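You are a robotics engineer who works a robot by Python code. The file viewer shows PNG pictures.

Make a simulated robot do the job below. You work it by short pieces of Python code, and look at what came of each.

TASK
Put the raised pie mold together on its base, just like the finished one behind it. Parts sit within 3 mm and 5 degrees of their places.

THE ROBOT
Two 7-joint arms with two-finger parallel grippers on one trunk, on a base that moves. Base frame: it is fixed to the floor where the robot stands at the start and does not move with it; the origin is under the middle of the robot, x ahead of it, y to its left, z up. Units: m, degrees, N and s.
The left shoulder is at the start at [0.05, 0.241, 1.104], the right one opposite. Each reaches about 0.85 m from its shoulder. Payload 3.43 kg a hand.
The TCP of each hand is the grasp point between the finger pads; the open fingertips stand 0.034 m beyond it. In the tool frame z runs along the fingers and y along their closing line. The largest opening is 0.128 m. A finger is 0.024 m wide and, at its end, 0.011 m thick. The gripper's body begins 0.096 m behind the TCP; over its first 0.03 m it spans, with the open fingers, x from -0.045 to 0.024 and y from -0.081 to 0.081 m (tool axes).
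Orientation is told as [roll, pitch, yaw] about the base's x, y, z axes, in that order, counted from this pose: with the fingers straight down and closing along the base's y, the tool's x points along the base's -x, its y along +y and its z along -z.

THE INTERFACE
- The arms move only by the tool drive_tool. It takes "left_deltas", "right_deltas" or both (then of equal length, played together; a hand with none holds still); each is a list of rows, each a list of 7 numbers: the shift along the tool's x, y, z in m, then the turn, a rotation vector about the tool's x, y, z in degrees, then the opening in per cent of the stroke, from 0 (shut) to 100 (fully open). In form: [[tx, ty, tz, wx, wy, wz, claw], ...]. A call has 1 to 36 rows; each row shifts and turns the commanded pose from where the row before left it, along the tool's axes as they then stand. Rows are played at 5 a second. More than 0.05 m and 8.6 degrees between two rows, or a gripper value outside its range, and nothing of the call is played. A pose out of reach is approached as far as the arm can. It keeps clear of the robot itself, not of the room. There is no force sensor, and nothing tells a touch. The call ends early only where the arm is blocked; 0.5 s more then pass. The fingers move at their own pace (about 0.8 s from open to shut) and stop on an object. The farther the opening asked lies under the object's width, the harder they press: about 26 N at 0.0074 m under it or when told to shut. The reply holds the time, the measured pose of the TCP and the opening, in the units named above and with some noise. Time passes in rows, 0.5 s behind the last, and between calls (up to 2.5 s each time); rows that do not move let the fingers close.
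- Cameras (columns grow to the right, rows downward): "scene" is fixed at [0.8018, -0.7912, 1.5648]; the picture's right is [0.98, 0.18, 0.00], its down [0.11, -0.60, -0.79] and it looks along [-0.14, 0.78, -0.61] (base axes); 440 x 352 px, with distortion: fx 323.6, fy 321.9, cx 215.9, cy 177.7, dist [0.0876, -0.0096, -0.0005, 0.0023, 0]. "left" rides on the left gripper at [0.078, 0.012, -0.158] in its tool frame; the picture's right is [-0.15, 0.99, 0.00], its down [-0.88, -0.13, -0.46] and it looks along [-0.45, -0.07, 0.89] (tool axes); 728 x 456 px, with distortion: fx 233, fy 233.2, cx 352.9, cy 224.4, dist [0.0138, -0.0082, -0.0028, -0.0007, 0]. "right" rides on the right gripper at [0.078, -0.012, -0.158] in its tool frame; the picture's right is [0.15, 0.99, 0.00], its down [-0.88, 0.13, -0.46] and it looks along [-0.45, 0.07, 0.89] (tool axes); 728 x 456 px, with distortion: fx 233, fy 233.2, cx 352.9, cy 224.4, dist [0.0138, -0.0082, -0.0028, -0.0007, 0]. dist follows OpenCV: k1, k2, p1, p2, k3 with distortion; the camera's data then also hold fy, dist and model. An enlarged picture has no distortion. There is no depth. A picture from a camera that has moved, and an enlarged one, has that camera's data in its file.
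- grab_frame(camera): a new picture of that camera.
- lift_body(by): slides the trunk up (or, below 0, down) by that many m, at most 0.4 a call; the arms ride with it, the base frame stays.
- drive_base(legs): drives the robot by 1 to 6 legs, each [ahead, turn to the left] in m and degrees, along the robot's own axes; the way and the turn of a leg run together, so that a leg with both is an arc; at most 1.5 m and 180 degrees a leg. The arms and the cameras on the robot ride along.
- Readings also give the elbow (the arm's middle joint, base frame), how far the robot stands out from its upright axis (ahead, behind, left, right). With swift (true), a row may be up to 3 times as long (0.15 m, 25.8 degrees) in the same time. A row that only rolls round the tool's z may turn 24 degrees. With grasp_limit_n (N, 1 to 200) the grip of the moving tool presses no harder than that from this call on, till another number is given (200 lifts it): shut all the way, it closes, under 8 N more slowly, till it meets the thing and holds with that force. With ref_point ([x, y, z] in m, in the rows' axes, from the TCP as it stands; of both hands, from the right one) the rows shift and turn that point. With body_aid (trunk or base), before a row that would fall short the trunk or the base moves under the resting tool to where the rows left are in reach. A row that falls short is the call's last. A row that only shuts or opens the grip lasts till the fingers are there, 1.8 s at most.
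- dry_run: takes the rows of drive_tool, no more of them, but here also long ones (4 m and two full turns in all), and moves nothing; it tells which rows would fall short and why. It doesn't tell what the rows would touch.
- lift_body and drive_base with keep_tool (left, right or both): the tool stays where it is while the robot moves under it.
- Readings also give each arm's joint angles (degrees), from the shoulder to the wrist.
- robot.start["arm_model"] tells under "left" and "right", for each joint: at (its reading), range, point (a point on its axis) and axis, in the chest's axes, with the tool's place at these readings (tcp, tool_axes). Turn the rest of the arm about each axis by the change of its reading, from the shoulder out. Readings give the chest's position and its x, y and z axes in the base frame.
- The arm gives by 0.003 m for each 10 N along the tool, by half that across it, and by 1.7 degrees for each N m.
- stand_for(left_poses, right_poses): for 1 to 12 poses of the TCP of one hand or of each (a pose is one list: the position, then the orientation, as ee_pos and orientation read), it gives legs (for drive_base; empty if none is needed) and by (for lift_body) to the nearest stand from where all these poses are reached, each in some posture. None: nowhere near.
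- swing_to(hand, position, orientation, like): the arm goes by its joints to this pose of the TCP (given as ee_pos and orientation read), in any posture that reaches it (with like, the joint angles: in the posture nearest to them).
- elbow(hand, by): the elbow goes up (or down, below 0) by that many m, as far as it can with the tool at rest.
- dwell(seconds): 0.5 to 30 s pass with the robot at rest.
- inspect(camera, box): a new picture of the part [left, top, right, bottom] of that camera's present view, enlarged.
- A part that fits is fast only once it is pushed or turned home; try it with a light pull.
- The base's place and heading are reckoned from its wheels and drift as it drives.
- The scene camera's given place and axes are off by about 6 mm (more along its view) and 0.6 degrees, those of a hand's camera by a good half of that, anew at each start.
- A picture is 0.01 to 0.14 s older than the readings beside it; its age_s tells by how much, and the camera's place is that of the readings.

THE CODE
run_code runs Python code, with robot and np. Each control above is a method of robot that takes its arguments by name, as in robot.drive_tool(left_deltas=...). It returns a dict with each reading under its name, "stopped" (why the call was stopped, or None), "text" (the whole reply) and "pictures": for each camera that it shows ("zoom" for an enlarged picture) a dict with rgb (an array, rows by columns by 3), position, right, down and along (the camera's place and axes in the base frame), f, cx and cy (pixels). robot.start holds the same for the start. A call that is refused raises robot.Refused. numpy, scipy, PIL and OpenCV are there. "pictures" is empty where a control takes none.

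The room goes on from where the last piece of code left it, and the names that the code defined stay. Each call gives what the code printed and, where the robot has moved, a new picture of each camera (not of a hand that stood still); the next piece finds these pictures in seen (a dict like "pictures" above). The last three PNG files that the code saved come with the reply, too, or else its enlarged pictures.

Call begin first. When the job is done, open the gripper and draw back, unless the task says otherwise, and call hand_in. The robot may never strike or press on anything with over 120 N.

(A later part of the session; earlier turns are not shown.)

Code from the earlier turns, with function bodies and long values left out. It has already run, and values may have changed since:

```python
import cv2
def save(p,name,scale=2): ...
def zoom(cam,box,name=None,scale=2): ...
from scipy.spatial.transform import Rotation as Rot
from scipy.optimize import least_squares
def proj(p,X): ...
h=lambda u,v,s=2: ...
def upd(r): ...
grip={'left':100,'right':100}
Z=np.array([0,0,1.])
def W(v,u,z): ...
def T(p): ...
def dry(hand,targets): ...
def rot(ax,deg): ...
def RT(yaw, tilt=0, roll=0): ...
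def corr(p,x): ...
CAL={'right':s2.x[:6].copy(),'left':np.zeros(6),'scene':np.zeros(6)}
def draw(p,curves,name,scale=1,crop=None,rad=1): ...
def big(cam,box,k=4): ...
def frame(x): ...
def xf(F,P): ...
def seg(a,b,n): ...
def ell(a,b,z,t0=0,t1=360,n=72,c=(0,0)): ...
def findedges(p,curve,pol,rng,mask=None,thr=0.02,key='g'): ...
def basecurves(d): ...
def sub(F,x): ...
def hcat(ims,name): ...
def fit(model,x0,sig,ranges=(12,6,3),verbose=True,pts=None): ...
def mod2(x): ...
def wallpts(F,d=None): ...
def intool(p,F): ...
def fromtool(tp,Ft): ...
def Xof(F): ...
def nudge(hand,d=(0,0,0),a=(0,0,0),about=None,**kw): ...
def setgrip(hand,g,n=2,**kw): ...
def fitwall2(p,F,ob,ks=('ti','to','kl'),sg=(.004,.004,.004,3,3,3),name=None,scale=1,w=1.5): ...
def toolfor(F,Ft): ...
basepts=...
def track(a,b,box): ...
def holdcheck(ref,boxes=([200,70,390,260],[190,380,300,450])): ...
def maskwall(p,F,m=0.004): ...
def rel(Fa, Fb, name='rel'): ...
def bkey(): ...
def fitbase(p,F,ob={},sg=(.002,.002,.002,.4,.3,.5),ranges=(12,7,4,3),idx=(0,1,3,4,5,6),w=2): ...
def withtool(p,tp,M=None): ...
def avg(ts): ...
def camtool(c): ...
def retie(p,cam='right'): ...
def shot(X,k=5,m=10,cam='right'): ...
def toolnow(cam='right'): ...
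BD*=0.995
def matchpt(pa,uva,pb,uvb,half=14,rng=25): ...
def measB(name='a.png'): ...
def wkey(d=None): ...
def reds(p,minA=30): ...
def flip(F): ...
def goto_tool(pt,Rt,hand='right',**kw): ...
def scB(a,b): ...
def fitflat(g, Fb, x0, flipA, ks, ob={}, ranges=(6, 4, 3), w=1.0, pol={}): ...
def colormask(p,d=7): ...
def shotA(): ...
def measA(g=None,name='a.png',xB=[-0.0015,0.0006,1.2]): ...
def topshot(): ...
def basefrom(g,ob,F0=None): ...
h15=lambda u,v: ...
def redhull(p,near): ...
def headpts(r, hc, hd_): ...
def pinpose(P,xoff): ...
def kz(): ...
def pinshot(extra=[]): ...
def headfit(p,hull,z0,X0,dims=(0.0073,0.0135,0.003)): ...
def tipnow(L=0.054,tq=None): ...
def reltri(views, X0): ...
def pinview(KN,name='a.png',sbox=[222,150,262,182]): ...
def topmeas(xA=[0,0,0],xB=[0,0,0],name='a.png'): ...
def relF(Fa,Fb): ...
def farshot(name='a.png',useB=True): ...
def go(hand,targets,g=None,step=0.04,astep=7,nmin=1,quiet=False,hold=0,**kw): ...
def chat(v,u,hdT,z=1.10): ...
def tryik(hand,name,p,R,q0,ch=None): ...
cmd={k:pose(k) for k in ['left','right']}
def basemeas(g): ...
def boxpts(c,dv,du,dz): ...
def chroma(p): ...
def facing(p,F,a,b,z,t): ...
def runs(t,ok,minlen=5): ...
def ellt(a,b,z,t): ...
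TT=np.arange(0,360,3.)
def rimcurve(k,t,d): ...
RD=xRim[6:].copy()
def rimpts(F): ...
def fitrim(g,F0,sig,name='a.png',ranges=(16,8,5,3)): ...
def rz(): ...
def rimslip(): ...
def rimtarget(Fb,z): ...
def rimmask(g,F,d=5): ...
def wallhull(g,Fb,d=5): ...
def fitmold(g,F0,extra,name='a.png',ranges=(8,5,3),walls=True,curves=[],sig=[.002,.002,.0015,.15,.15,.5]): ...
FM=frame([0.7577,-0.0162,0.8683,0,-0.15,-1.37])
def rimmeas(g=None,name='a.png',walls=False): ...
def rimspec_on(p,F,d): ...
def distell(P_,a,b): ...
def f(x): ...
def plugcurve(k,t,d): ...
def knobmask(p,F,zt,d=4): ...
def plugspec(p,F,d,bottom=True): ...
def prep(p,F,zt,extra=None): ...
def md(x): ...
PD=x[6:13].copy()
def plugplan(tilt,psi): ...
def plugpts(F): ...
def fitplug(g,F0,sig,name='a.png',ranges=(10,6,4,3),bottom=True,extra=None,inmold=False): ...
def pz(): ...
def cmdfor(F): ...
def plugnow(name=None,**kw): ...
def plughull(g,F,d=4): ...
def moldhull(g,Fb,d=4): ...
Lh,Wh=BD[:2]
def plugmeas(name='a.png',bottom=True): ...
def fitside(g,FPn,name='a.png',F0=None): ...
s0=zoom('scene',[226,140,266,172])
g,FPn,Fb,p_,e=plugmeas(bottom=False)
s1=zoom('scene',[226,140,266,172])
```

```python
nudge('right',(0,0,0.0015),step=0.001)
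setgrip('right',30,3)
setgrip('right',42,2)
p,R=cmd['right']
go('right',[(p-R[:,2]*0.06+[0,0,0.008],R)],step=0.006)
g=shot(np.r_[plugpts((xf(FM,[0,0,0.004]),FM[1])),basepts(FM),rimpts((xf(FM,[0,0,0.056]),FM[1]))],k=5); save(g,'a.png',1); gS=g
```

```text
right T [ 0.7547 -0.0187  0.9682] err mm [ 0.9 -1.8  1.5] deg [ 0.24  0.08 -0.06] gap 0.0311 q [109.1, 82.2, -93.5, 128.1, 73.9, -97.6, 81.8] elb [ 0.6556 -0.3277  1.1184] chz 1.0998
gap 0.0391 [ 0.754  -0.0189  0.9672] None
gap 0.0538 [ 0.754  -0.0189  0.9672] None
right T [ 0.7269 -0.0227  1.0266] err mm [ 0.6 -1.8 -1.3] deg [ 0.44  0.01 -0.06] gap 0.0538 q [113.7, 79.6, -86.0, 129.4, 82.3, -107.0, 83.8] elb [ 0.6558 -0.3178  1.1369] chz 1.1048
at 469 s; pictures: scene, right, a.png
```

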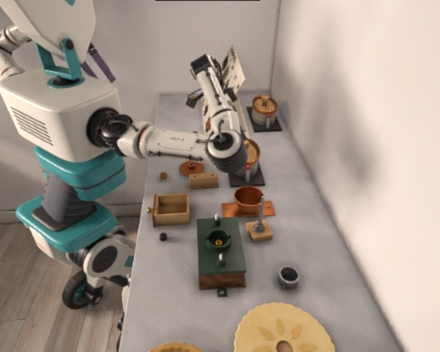

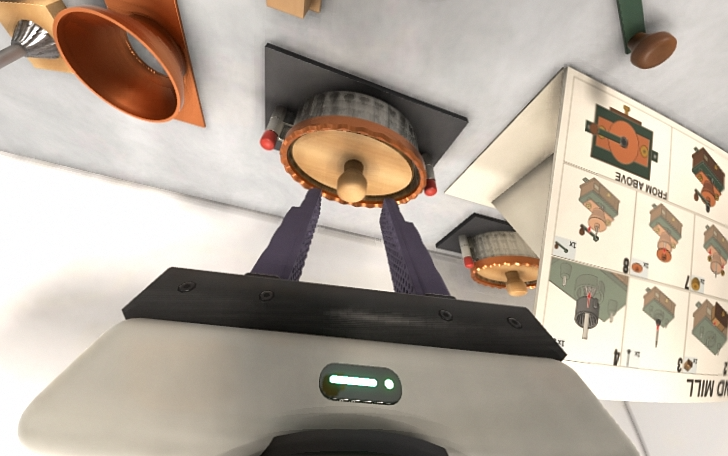

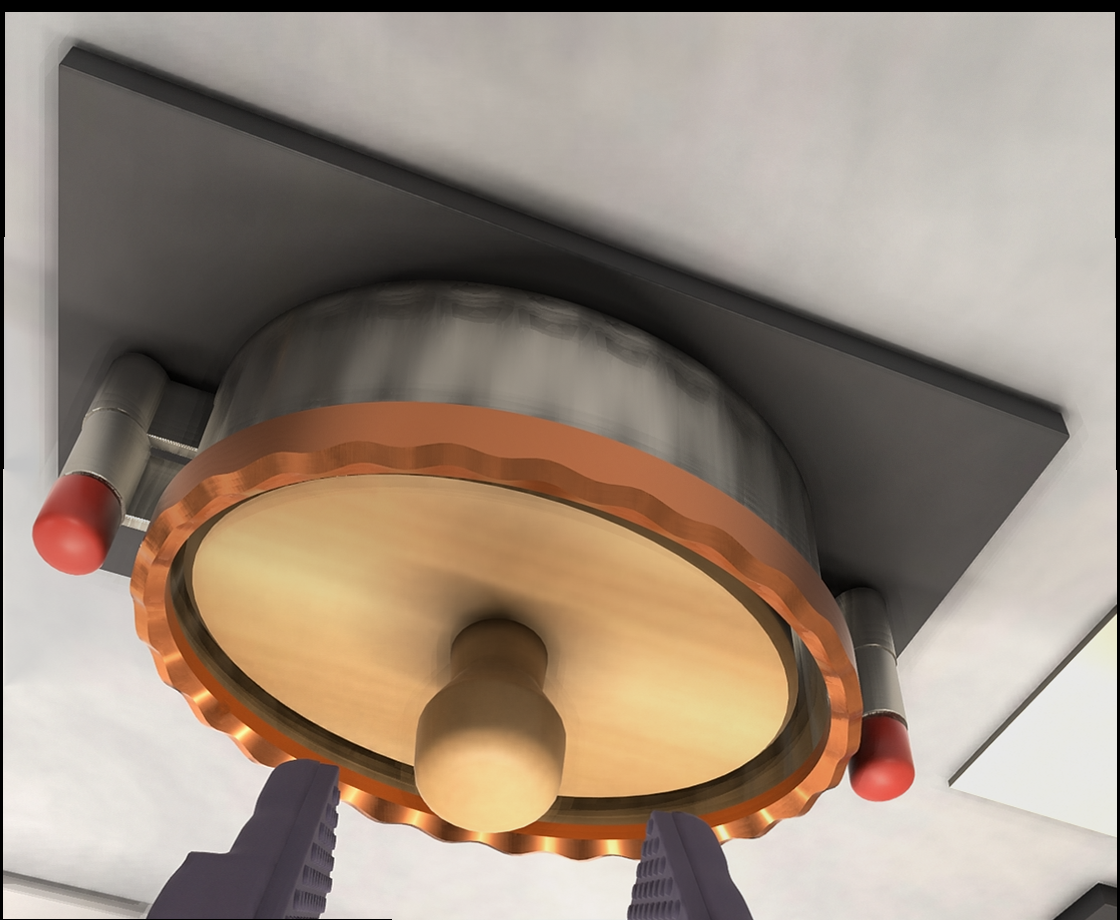

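```python
def fitplug_in(g,F0,Fb,name=None,sig=[.002,.002,.001,.3,.3,1.5]):
    q=dict(g); q.pop('g',None); q['mask']=colormask(g)*(1-knobmask(g,F0,PD[2]))*(1-rimmask(g,(xf(Fb,[0,0,0.0558]),Fb[1]),1))
    md=lambda x:[(q,xf(sub(F0,x),plugcurve('t',TT,PD)),1)]
    x,sd=fit(md,np.zeros(6),sig,(12,7,4,3)); F=sub(F0,x)
    p_,R_=relF(F,Fb); print('PLUG in base',(p_*1000).round(2),Rot.from_matrix(R_).as_euler('xyz',degrees=True).round(2),'sd',(sd*[1e3,1e3,1e3,1,1,1]).round(2))
    return F
Fb,_,_=fitside(gS,flip((xf(FM,[0,0,0.004]),FM[1])),None)
F=fitplug_in(gS,(xf(Fb,[0,0,0.004]),Fb[1]),Fb)
tg=[(W(0.735,-0.025,1.03),RT(45,20)),(W(0.752,-0.02,1.02),RT(88.7,10))]
d=dry('right',tg)
if 'every row is in reach' in d['text']:
    go('right',tg,step=0.015,g=100)
    g=shot(np.r_[plugpts((xf(FM,[0,0,0.004]),FM[1])),basepts(FM),rimpts((xf(FM,[0,0,0.056]),FM[1]))],k=6); g['mask']=colormask(g); gF=g
    Fb=fitmold(g,FM,moldhull(g,FM),None,walls=False)
    F=fitplug_in(g,(xf(Fb,[0,0,0.004]),Fb[1]),Fb)
    draw(g,[xf(F,plugcurve('t',TT,PD)),np.concatenate([xf(Fb,c) for c,_ in basecurves(BD)[:4]]),xf(Fb,ellt(RD[0],RD[1],0.0558+0.012,TT))],'a.png')
```

```text
med abs px [(2, 1.18), (29, 0.19), (54, 0.06), (37, 0.02)]
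mold [ 0.7575 -0.0162  0.8677 -0.0202 -0.0968 -1.296 ] sd [0.08 0.09 0.15 0.13 0.13 0.06]
PLUG in base [0.18 0.04 4.65] [ 0.02 -0.05 -0.07]
med abs px [(107, 0.12)]
PLUG in base [ 0.37 -2.2   4.43] [ 0.02 -0.09  0.2 ] sd [0.32 0.2  0.25 0.28 0.15 0.39]
every row is in reach
right T [ 0.7504 -0.0202  1.0203] err mm [-1.6 -0.2  0.3] deg [ 0.4  -0.2   0.36] gap 0.1282 q [114.0, 80.1, -89.3, 103.9, 103.0, -102.4, -14.3] elb [ 0.654  -0.3228  1.136 ] chz 1.1041
med abs px [(41, 0.09), (11, 0.13), (39, 0.39), (90, 0.09)]
mold [ 0.7566 -0.0157  0.8679  0.0112 -0.1693 -1.3234] sd [0.05 0.02 0.15 0.08 0.12 0.03]
med abs px [(120, 0.22)]
PLUG in base [ 0.6  -2.82  5.43] [-0.29  0.04 -0.06] sd [0.25 0.21 0.23 0.16 0.3  0.12]
at 472 s; pictures: scene, right, a.png
```

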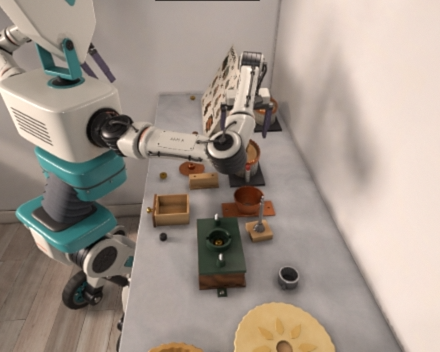

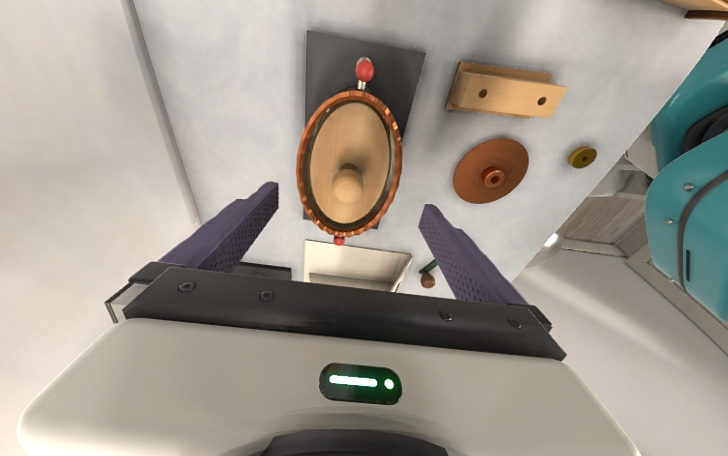

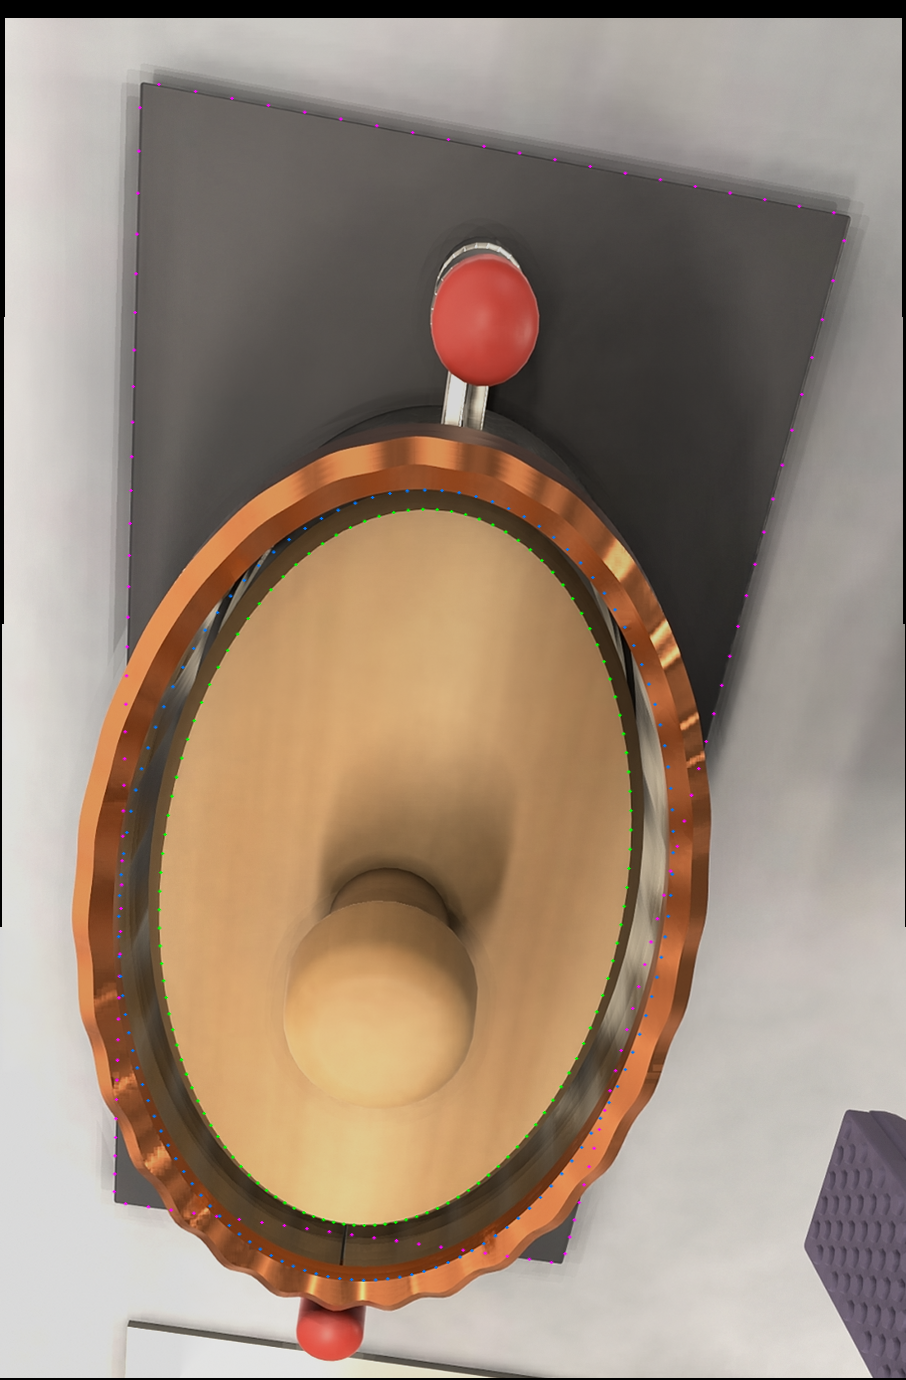

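```python
FM=frame([0.7571,-0.0161,0.868,0,-0.1,-1.31])
Rg=RT(88.7,10); Fp=(xf(FM,[0.0002,-0.0024,0.004]),FM[1])
pg=xf(Fp,[0,0,0.0884])-Rg[:,2]*0.009
grip['right']=36
goto_tool(pg-Rg[:,2]*0.045,Rg,step=0.01,hold=3)
def inmeas(F0,name='a.png'):
    g=shot(np.r_[plugpts((xf(FM,[0,0,0.004]),FM[1])),basepts(FM),rimpts((xf(FM,[0,0,0.056]),FM[1]))],k=5); g['mask']=colormask(g)
    Fb=fitmold(g,FM,moldhull(g,FM),None,walls=False)
    F=fitplug_in(g,fromtool(Fb,F0),Fb,sig=[.002,.002,.0007,.3,.3,1.5])
    if name: draw(g,[xf(F,plugcurve('t',TT,PD)),np.concatenate([xf(Fb,c) for c,_ in basecurves(BD)[:4]])],name)
    print('knob in tool mm',(intool(g,(xf(F,[0,0,0.0884]),F[1]))[0]*1000).round(2))
    return g,relF(F,Fb),Fb
rP=(np.array([0.0005,-0.0024,0.0043]),np.eye(3))
g,rP,Fb=inmeas(rP,None)
goto_tool(pg-Rg[:,2]*0.002,Rg,step=0.004)
g,rP,Fb=inmeas(rP)
```

```text
right T [ 0.7575 -0.0283  1.0127] err mm [-0.2 -1.1 -0.7] deg [ 0.41 -0.14  0.26] gap 0.046 q [113.1, 81.0, -89.3, 103.5, 102.2, -102.2, -15.4] elb [ 0.6539 -0.3262  1.1295] chz 1.1041
med abs px [(40, 0.07), None, (33, 0.11), (90, 0.11)]
mold [ 0.7574 -0.0168  0.8677 -0.0044 -0.1005 -1.3715] sd [0.07 0.03 0.26 0.14 0.15 0.04]
med abs px [(99, 0.2)]
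PLUG in base [ 0.57 -2.78  5.34] [-0.2   0.05 -0.1 ] sd [0.26 0.25 0.29 0.18 0.3  0.15]
knob in tool mm [-0.13  0.12 52.95]
right T [ 0.7568 -0.0185  0.9714] err mm [-0.3  0.5  0.3] deg [ 0.43 -0.13  0.15] gap 0.046 q [108.1, 82.1, -91.4, 106.2, 99.8, -95.6, -15.1] elb [ 0.652  -0.3292  1.1233] chz 1.1041
med abs px [(37, 0.06), None, (30, 0.17), (90, 0.05)]
mold [ 0.7576 -0.0159  0.8674 -0.0071 -0.1034 -1.3916] sd [0.07 0.02 0.24 0.14 0.15 0.03]
med abs px [(97, 0.15)]
PLUG in base [ 0.55 -3.03  5.43] [-0.41  0.07 -0.12] sd [0.25 0.19 0.21 0.14 0.3  0.14]
knob in tool mm [ 1.1  -0.95 10.12]
at 476 s; pictures: scene, right, a.png
```

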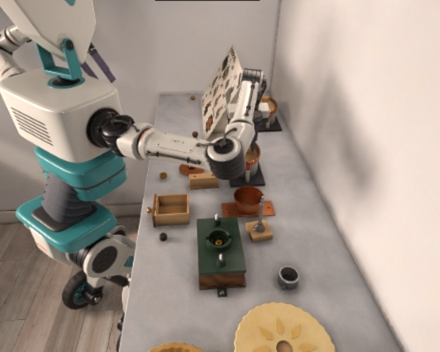

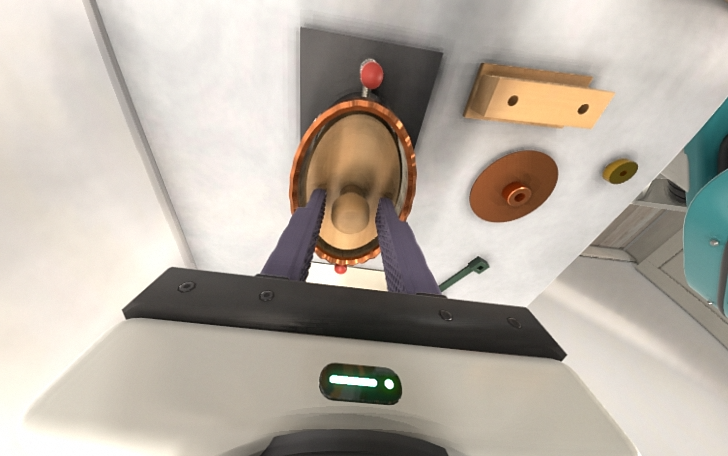

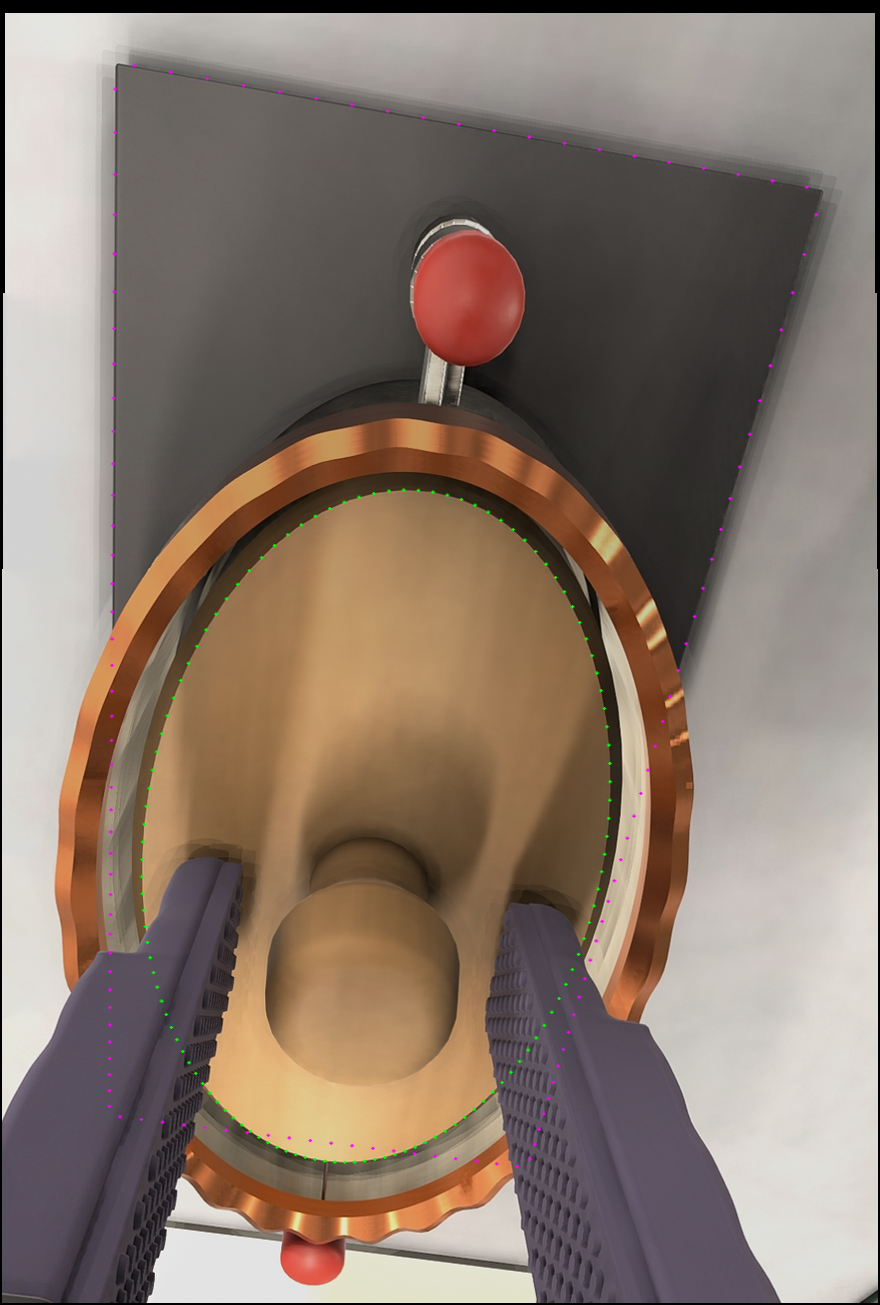

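```python
def topc(rP): 
    c=(rP[0]+rP[1]@[0,0,PD[2]])*1000; print('   top centre',c.round(2)); return c
setgrip('right',28,2,grasp_limit_n=15)
setgrip('right',0,4)
g,rP,Fb=inmeas(rP,None); c0=topc(rP)
nudge('right',(0,0,0.0025),step=0.001)
nudge('right',(0,0.0024,0),step=0.0008)
g,rP,Fb=inmeas((rP[0]+[0,0.0024,0.002],rP[1])); c1=topc(rP)
```

```text
gap 0.0361 [ 0.7567 -0.0184  0.9714] None
gap 0.0312 [ 0.7568 -0.0184  0.9715] None
med abs px [(37, 0.06), None, (30, 0.08), (90, 0.06)]
mold [ 0.7577 -0.0159  0.8674 -0.0121 -0.1036 -1.3965] sd [0.07 0.02 0.23 0.14 0.15 0.03]
med abs px [(92, 0.09)]
PLUG in base [-0.35 -3.09  5.54] [-0.45  0.06 -0.04] sd [0.25 0.18 0.19 0.14 0.3  0.15]
knob in tool mm [ 1.14 -0.05 10.12]
   top centre [-0.29 -2.65 60.96]
right T [ 0.7576 -0.0191  0.9729] err mm [ 0.5 -0.  -0.7] deg [ 0.33 -0.13  0.15] gap 0.0312 q [108.2, 82.2, -91.2, 106.2, 99.9, -95.8, -15.1] elb [ 0.652  -0.3292  1.1233] chz 1.1041
right T [ 0.7544 -0.0168  0.9726] err mm [-2.6 -0.2 -1. ] deg [ 0.33 -0.23  0.13] gap 0.0312 q [108.1, 81.8, -91.2, 106.2, 99.8, -95.6, -14.8] elb [ 0.6517 -0.3289  1.1235] chz 1.1041
med abs px [(35, 0.09), None, (31, 0.17), (90, 0.06)]
mold [ 0.7567 -0.0158  0.8678 -0.0263 -0.1023 -1.3909] sd [0.07 0.02 0.24 0.14 0.15 0.03]
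med abs px [(93, 0.11)]
PLUG in base [-0.72 -1.37  6.22] [-0.51  0.02 -0.04] sd [0.25 0.18 0.2  0.14 0.3  0.15]
knob in tool mm [ 1.14 -0.03  9.95]
   top centre [-0.7  -0.87 61.64]
at 481 s; pictures: scene, right, a.png
```

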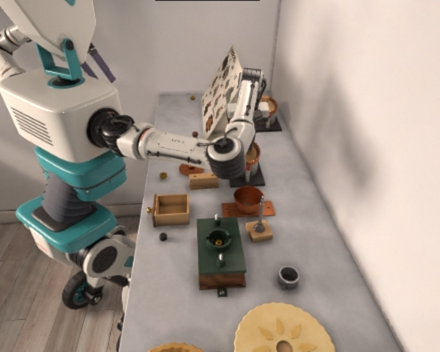

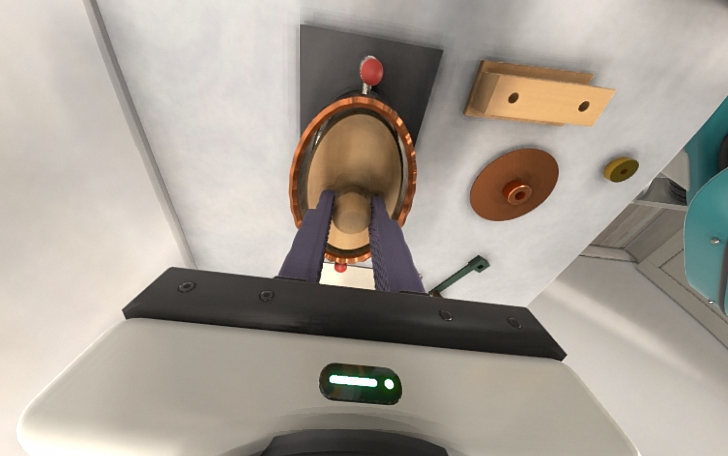

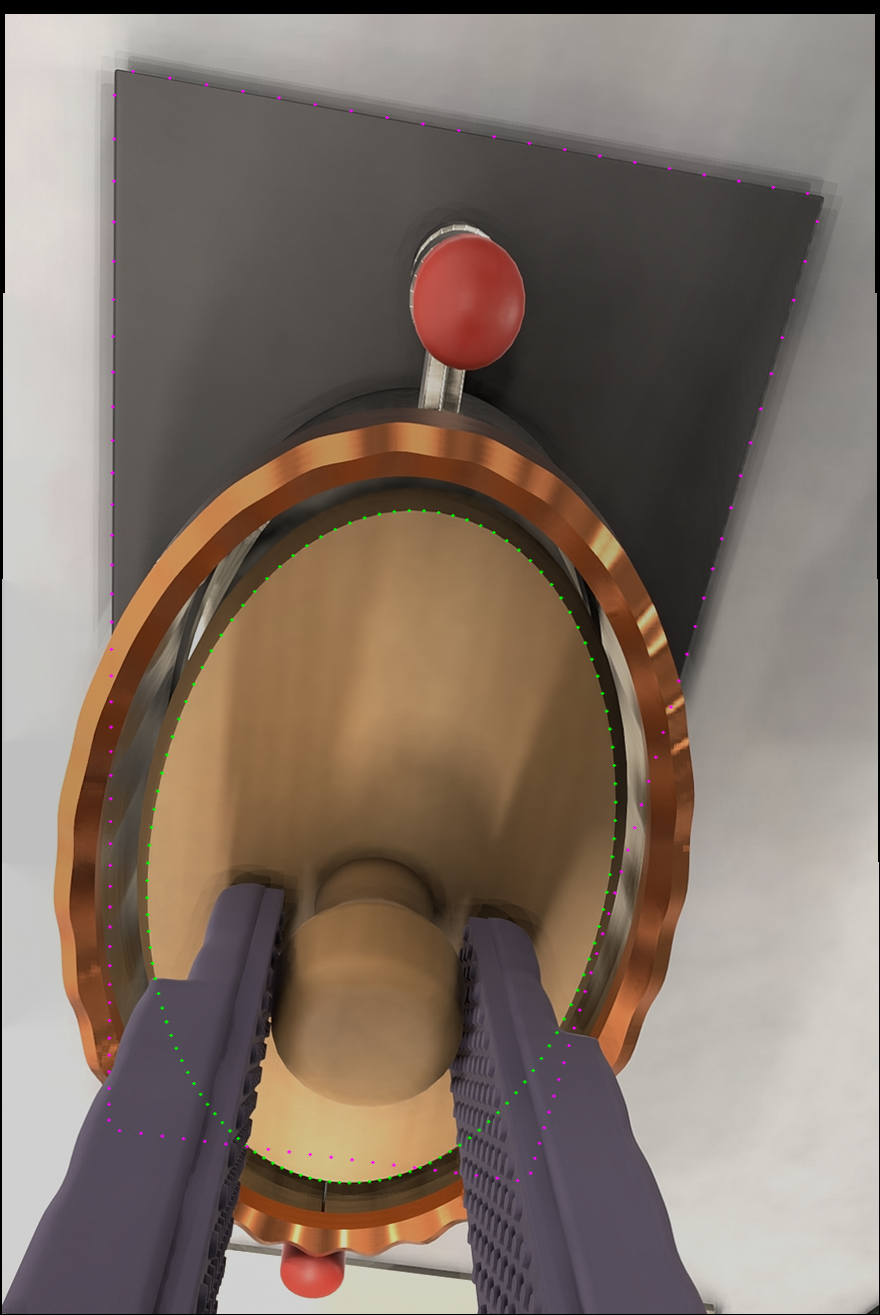

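```python
nudge('right',(0.0007,0.0005,-0.0004),step=0.0005)
nudge('right',(0,0,-0.0016),step=0.0006)
g,rP,Fb=inmeas(rP,None); c2=topc(rP)
if abs(c2[0])<0.9 and abs(c2[1]+0.2)<0.9 and c2[2]<61.4:
    setgrip('right',22,3); setgrip('right',27,3); setgrip('right',34,3)
    g,rP,Fb=inmeas(rP); c3=topc(rP)
```

```text
right T [ 0.7571 -0.017   0.973 ] err mm [-0.7 -0.8 -0.2] deg [ 0.33 -0.13  0.15] gap 0.0312 q [108.1, 81.7, -91.1, 105.9, 99.9, -95.7, -14.9] elb [ 0.6517 -0.3289  1.1235] chz 1.1041
right T [ 0.757  -0.0188  0.9725] err mm [-0.7 -2.7  0.9] deg [ 0.33 -0.13  0.15] gap 0.0312 q [108.0, 81.9, -91.1, 106.1, 99.8, -95.7, -14.9] elb [ 0.6503 -0.3273  1.1247] chz 1.1041
med abs px [(37, 0.13), None, (30, 0.21), (90, 0.06)]
mold [ 0.7582 -0.0167  0.8679 -0.0457 -0.103  -1.3159] sd [0.07 0.02 0.24 0.14 0.15 0.03]
med abs px [(93, 0.11)]
PLUG in base [-0.43 -1.95  6.29] [-0.47  0.03 -0.04] sd [0.25 0.18 0.19 0.14 0.3  0.15]
knob in tool mm [ 1.13 -0.02 10.07]
   top centre [-0.41 -1.5  61.71]
at 483 s; pictures: scene, 1493_zoom.png, 1494_zoom.png, 1495_zoom.png
```

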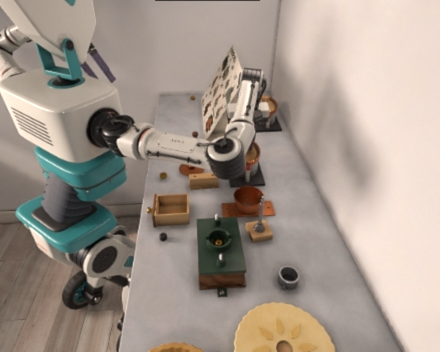

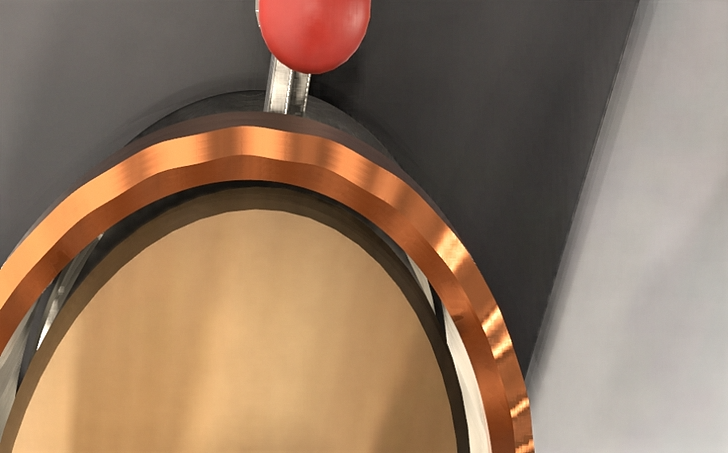

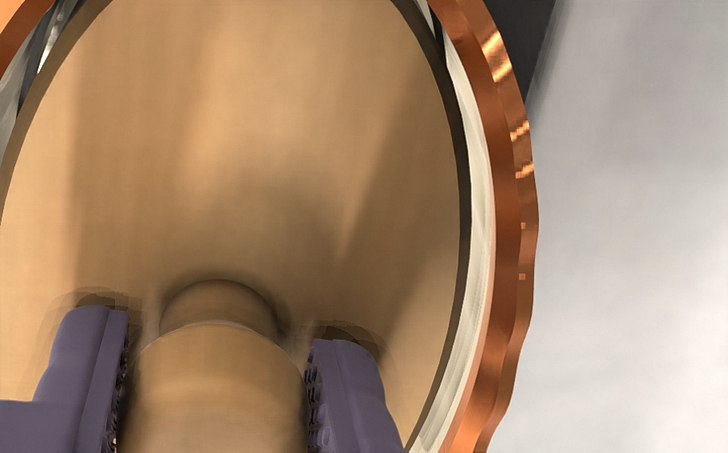

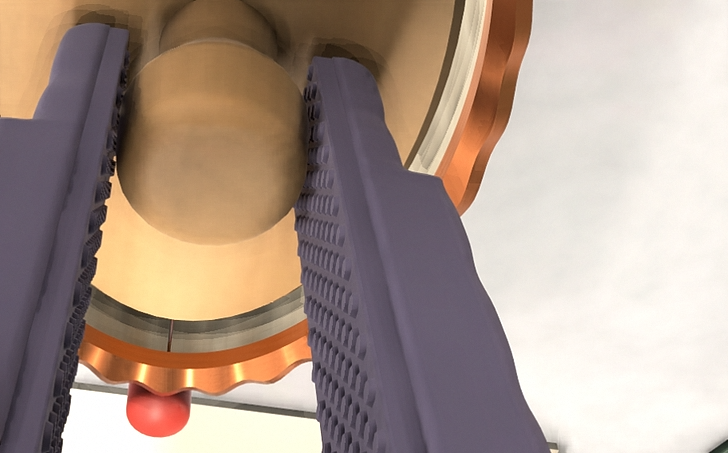

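```python
for it in range(4):
    dz=-0.0009 if c2[2]>61.25 else 0
    d=np.array([-c2[0]+0.1,-c2[1]-0.2])/1000
    if dz==0 and np.abs(d).max()<0.0008: break
    nudge('right',(d[0]*0.8,d[1]*0.9,dz),step=0.0006,hold=1)
    g,rP,Fb=inmeas(rP); c2=topc(rP)
```

```text
right T [ 0.7569 -0.0165  0.972 ] err mm [-1.2 -1.6  1.3] deg [ 0.43 -0.23  0.13] gap 0.0312 q [107.8, 81.7, -91.1, 106.0, 99.7, -95.5, -14.9] elb [ 0.6545 -0.3268  1.1227] chz 1.1042
med abs px [(37, 0.08), None, (31, 0.15), (90, 0.06)]
mold [ 0.7572 -0.0162  0.8678 -0.0353 -0.1019 -1.3654] sd [0.07 0.02 0.24 0.14 0.15 0.03]
med abs px [(93, 0.13)]
PLUG in base [-0.14 -0.71  5.62] [-0.49  0.01 -0.01] sd [0.25 0.18 0.2  0.14 0.3  0.16]
knob in tool mm [ 1.12 -0.01 10.  ]
   top centre [-0.13 -0.23 61.05]
at 484 s; pictures: scene, a.png
```

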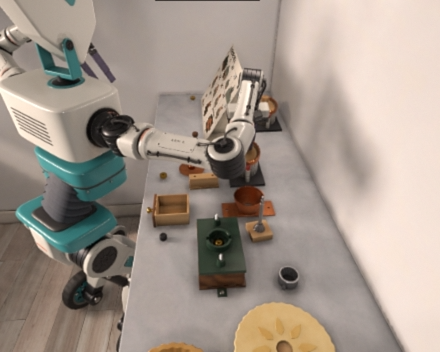

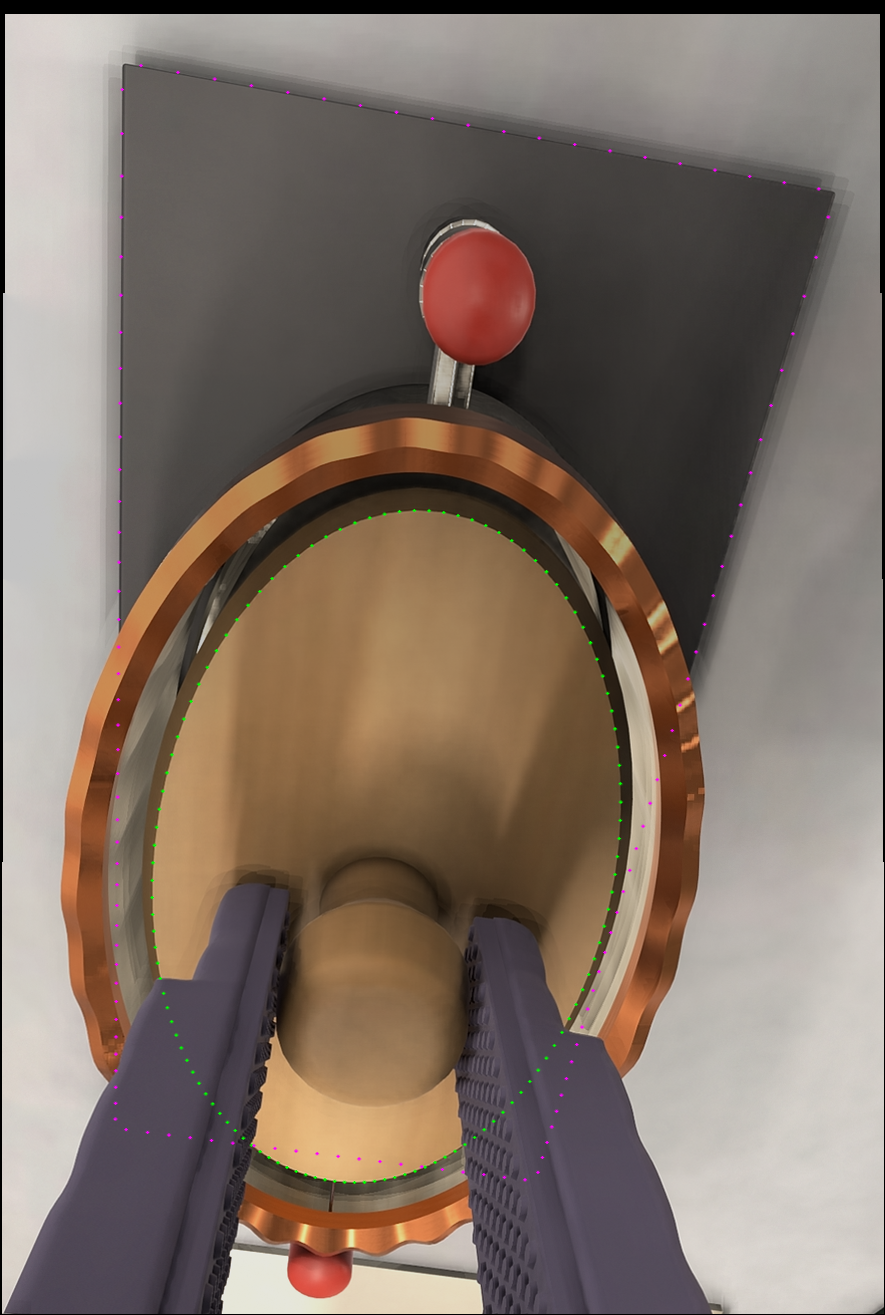

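```python
grip['right']=35
upd(robot.drive_tool(right_deltas=[[0,0,0,0,0,0,k] for k in (18,21,24,27,30,33,35,35)]))
g,rP,Fb=inmeas(rP,None); c3=topc(rP)
p,R=cmd['right']
go('right',[(p-R[:,2]*0.05,R)],step=0.006)
setgrip('right',100,3,grasp_limit_n=200)
g=shot(np.r_[plugpts((xf(FM,[0,0,0.004]),FM[1])),basepts(FM),rimpts((xf(FM,[0,0,0.056]),FM[1]))],k=6); g['mask']=colormask(g); gF=g
Fb=fitmold(g,FM,moldhull(g,FM),None,walls=False)
F=fitplug_in(g,fromtool(Fb,rP),Fb); topc(relF(F,Fb))
draw(g,[xf(F,plugcurve('t',TT,PD)),np.concatenate([xf(Fb,c) for c,_ in basecurves(BD)[:4]]),xf(Fb,ellt(RD[0],RD[1],0.0558+0.012,TT))],'a.png')
```

```text
med abs px [(36, 0.07), None, (30, 0.15), (90, 0.07)]
mold [ 0.757  -0.0156  0.8681 -0.025  -0.1023 -1.3428] sd [0.07 0.02 0.24 0.14 0.15 0.03]
med abs px [(97, 0.12)]
PLUG in base [-0.09 -0.65  5.44] [-0.47  0.   -0.04] sd [0.24 0.18 0.2  0.14 0.29 0.15]
knob in tool mm [1.6  0.59 9.09]
   top centre [-0.08 -0.2  60.86]
right T [ 0.7578 -0.0242  1.0207] err mm [-0.2 -0.9  0.7] deg [ 0.43 -0.13  0.15] gap 0.0443 q [111.4, 80.0, -86.5, 102.6, 102.3, -103.5, -15.0] elb [ 0.653  -0.3227  1.1311] chz 1.1041
gap 0.1278 [ 0.7578 -0.024   1.0209] None
med abs px [(49, 0.07), (12, 0.12), (35, 0.28), (90, 0.09)]
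mold [ 0.7573 -0.0156  0.8681 -0.0126 -0.135  -1.3609] sd [0.05 0.02 0.14 0.07 0.13 0.03]
med abs px [(120, 0.11)]
PLUG in base [-0.04 -0.74  5.65] [-0.58  0.02  0.  ] sd [0.25 0.2  0.22 0.15 0.3  0.12]
   top centre [-0.03 -0.18 61.08]
at 491 s; pictures: scene, right, a.png
```

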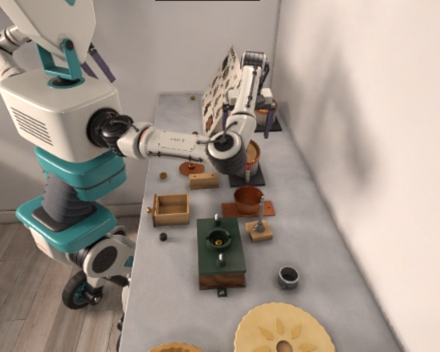

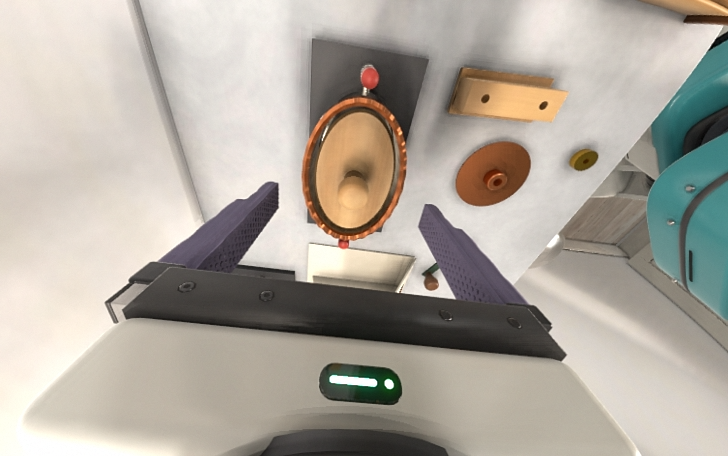

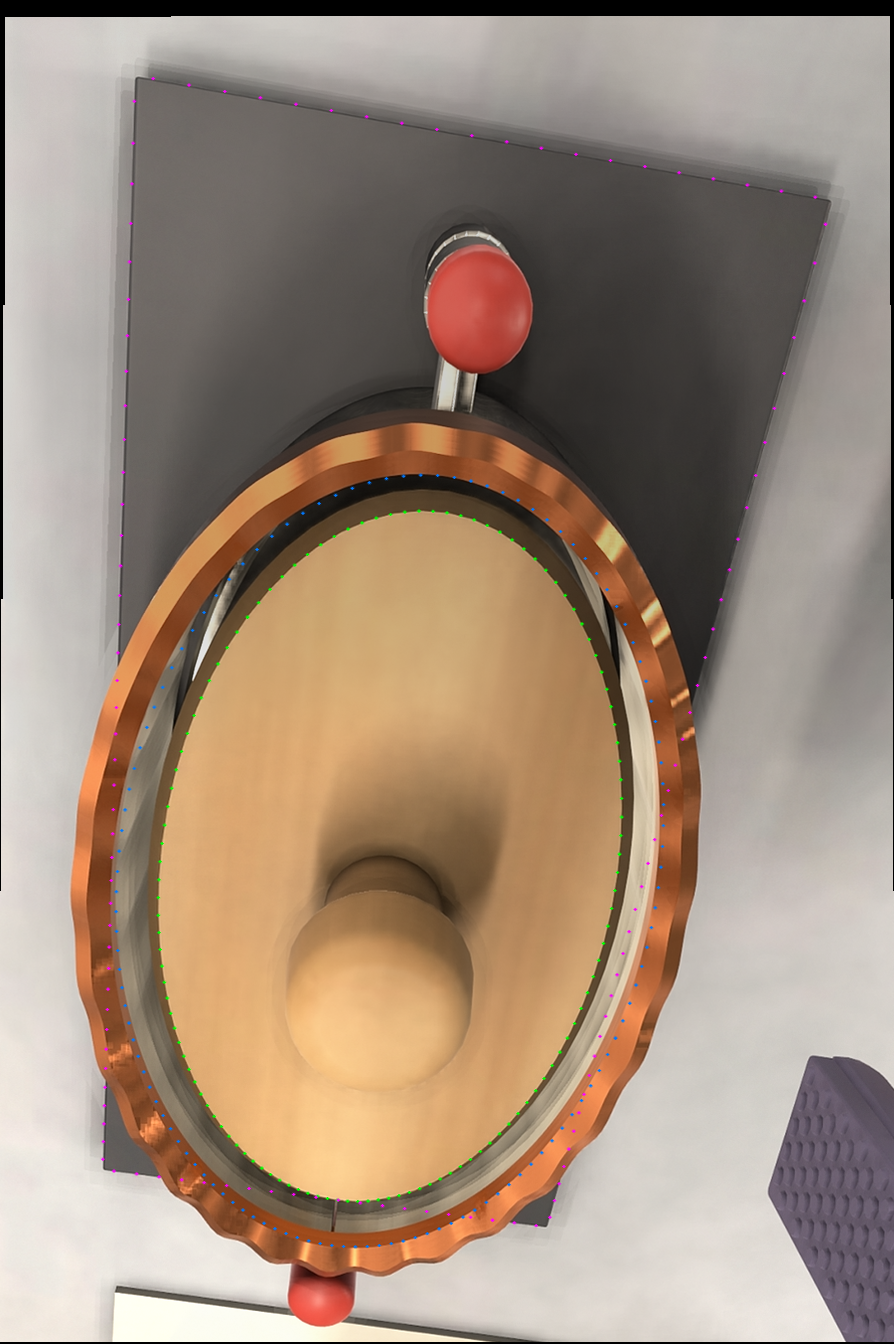

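```python
tg=[(W(0.62,0.02,1.03),RT(88.7,10)),(W(0.53,0.2,1.04),RT(88.7,12)),(W(0.5,0.3,1.05),RT(88.7,12))]
d=dry('right',tg)
if 'every row is in reach' in d['text']: go('right',tg,step=0.02)
sA=big('scene',[216,132,274,192],6); sB=big('scene',[238,88,292,138],6)
zA=corr(zoom('scene',[212,134,280,190]),CAL['scene']); zB=corr(zoom('scene',[238,90,292,134]),CAL['scene'])
save(zA,'a.png',2); save(zB,'b.png',2)
```

```text
every row is in reach
right T [0.4991 0.2977 1.0542] err mm [-0.9 -2.3  4.2] deg [ 0.1 -0.   0.1] gap 0.1278 q [115.5, 18.1, -90.2, 87.4, 107.9, -88.0, 29.9] elb [ 0.6223 -0.0209  1.2305] chz 1.1024
at 496 s; pictures: scene, right, a.png, b.png
```

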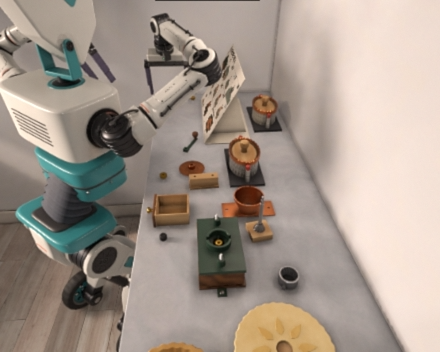

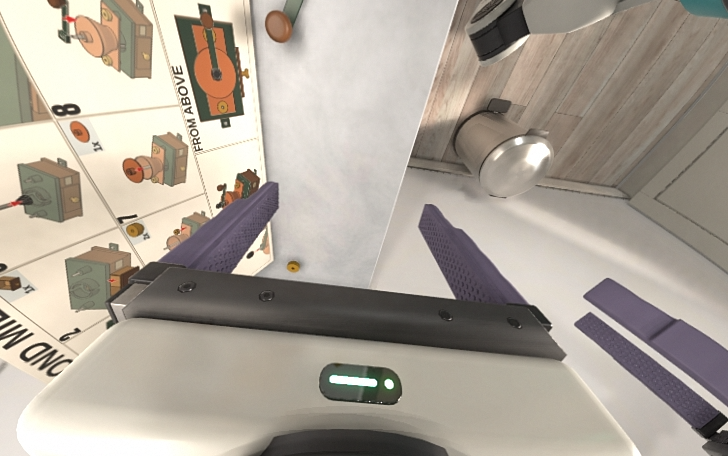

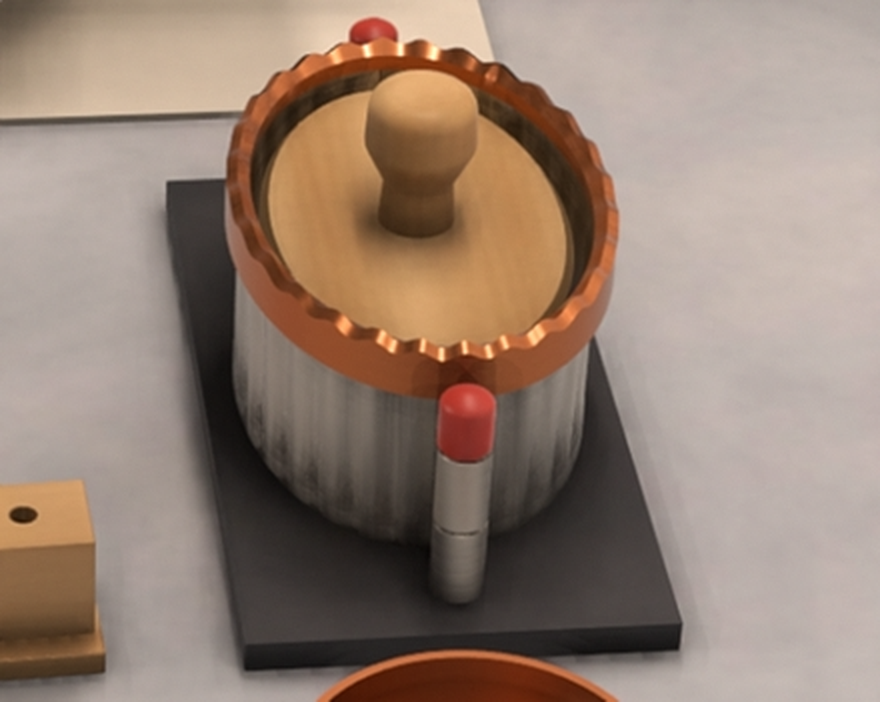

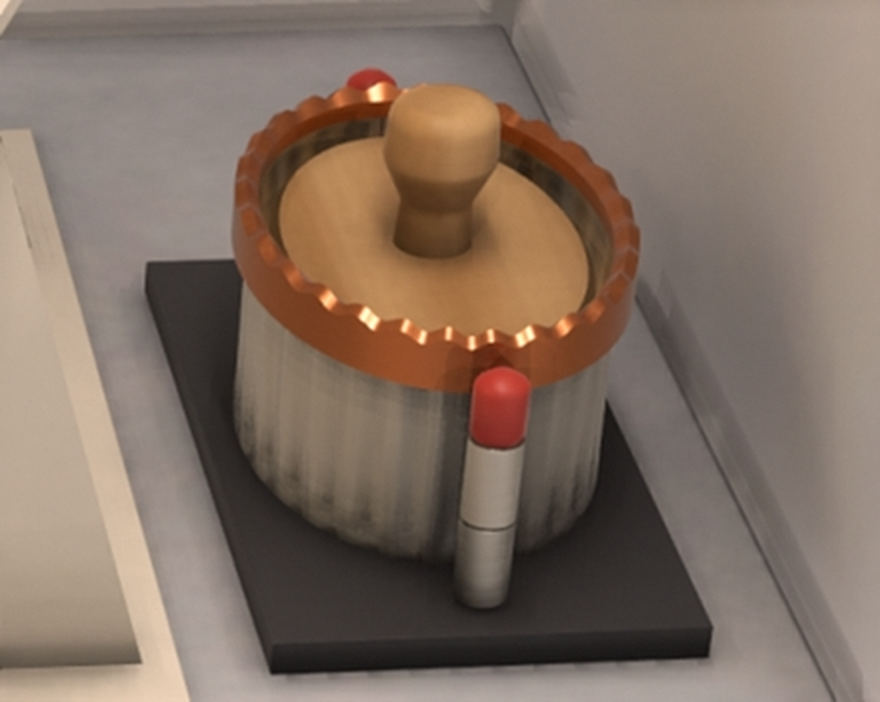

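```python
Kb=bkey(); ims=[]
for z,ob,x0 in ((zA,{'nr':(245,646),'fr':(682,624),'nl':(166,182)},[0.757,-0.016,0.868,-1.3]),(zB,{'nr':(272,645),'fr':(711,627),'nl':(146,262)},[0.89,0.33,0.868,-1.3])):
    f=lambda x:np.r_[np.concatenate([proj(z,xf(frame([x[0],x[1],x[2],0,0,x[3]]),Kb[k]))-h(*uv) for k,uv in ob.items()]),(x[2]-0.868)/0.004]
    s=least_squares(f,x0); F=frame([*s.x[:3],0,0,s.x[3]]); print(s.x,s.fun.round(1))
    cs=[xf(F,plugcurve('t',TT,PD)+[0,0,0.0045]),xf(F,ellt(RD[4],RD[5],0.0558,np.arange(180,361,4.))),
        xf(F,np.r_[ell(.0073,.0073,0.0655-0.003,n=16,c=(0,-0.095)),ell(.0073,.0073,0.0655-0.003,n=16,c=(0,0.095)),ell(.0075,.0075,0.048,200,340,n=10,c=(0,-0.095))]),
        xf(F,np.r_[ell(.011,.011,0.0599,180,360,n=12),ell(.0115,.0115,0.0599+0.042,n=20)])]
    ims.append(draw(z,cs,None,2,rad=1.5))
hcat(ims,'a.png')
```

```text
[ 0.7472 -0.0126  0.8726 -0.1537] [-0.2 -0.9  0.2 -0.1  0.   1.2  1.2]
[ 0.8901  0.349   0.8734 -0.1934] [-0.4 -1.2  0.4 -0.3  0.1  1.8  1.3]
at 496 s; pictures: a.png
```

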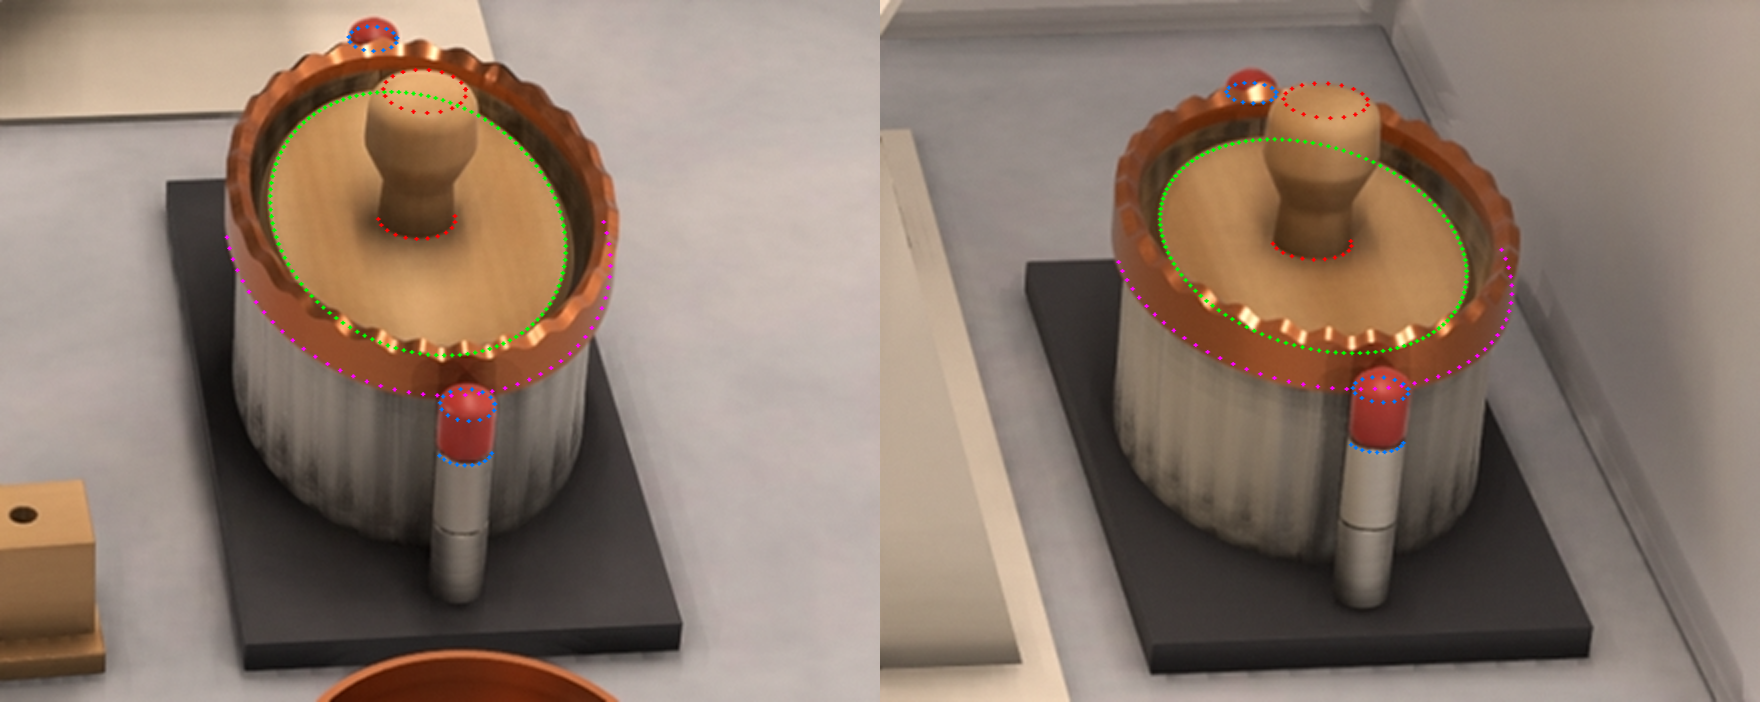

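```python
a0=zoom('scene',[212,134,280,190])
r=upd(robot.dwell(seconds=3))
a1=zoom('scene',[212,134,280,190]); print('mold drift px',track(a0,a1,[110,10,310,300]))
s0=robot.start['pictures']['scene']['rgb']; s1=robot.grab_frame(camera='scene')['pictures']['scene']['rgb']
hcat([cv2.resize(s[30:352,110:360],None,fx=3,fy=3,interpolation=cv2.INTER_CUBIC) for s in (s0,s1)],'a.png')
print(r['left_finger_gap'],r['right_finger_gap'],T(r['left_ee_pos']),T(r['right_ee_pos']))
```

```text
mold drift px (array([ 0., -0.]), 1.0)
0.128 0.1278 [0.2221 0.3738 1.0781] [0.4991 0.2978 1.0538]
at 499 s; pictures: scene, a.png
```

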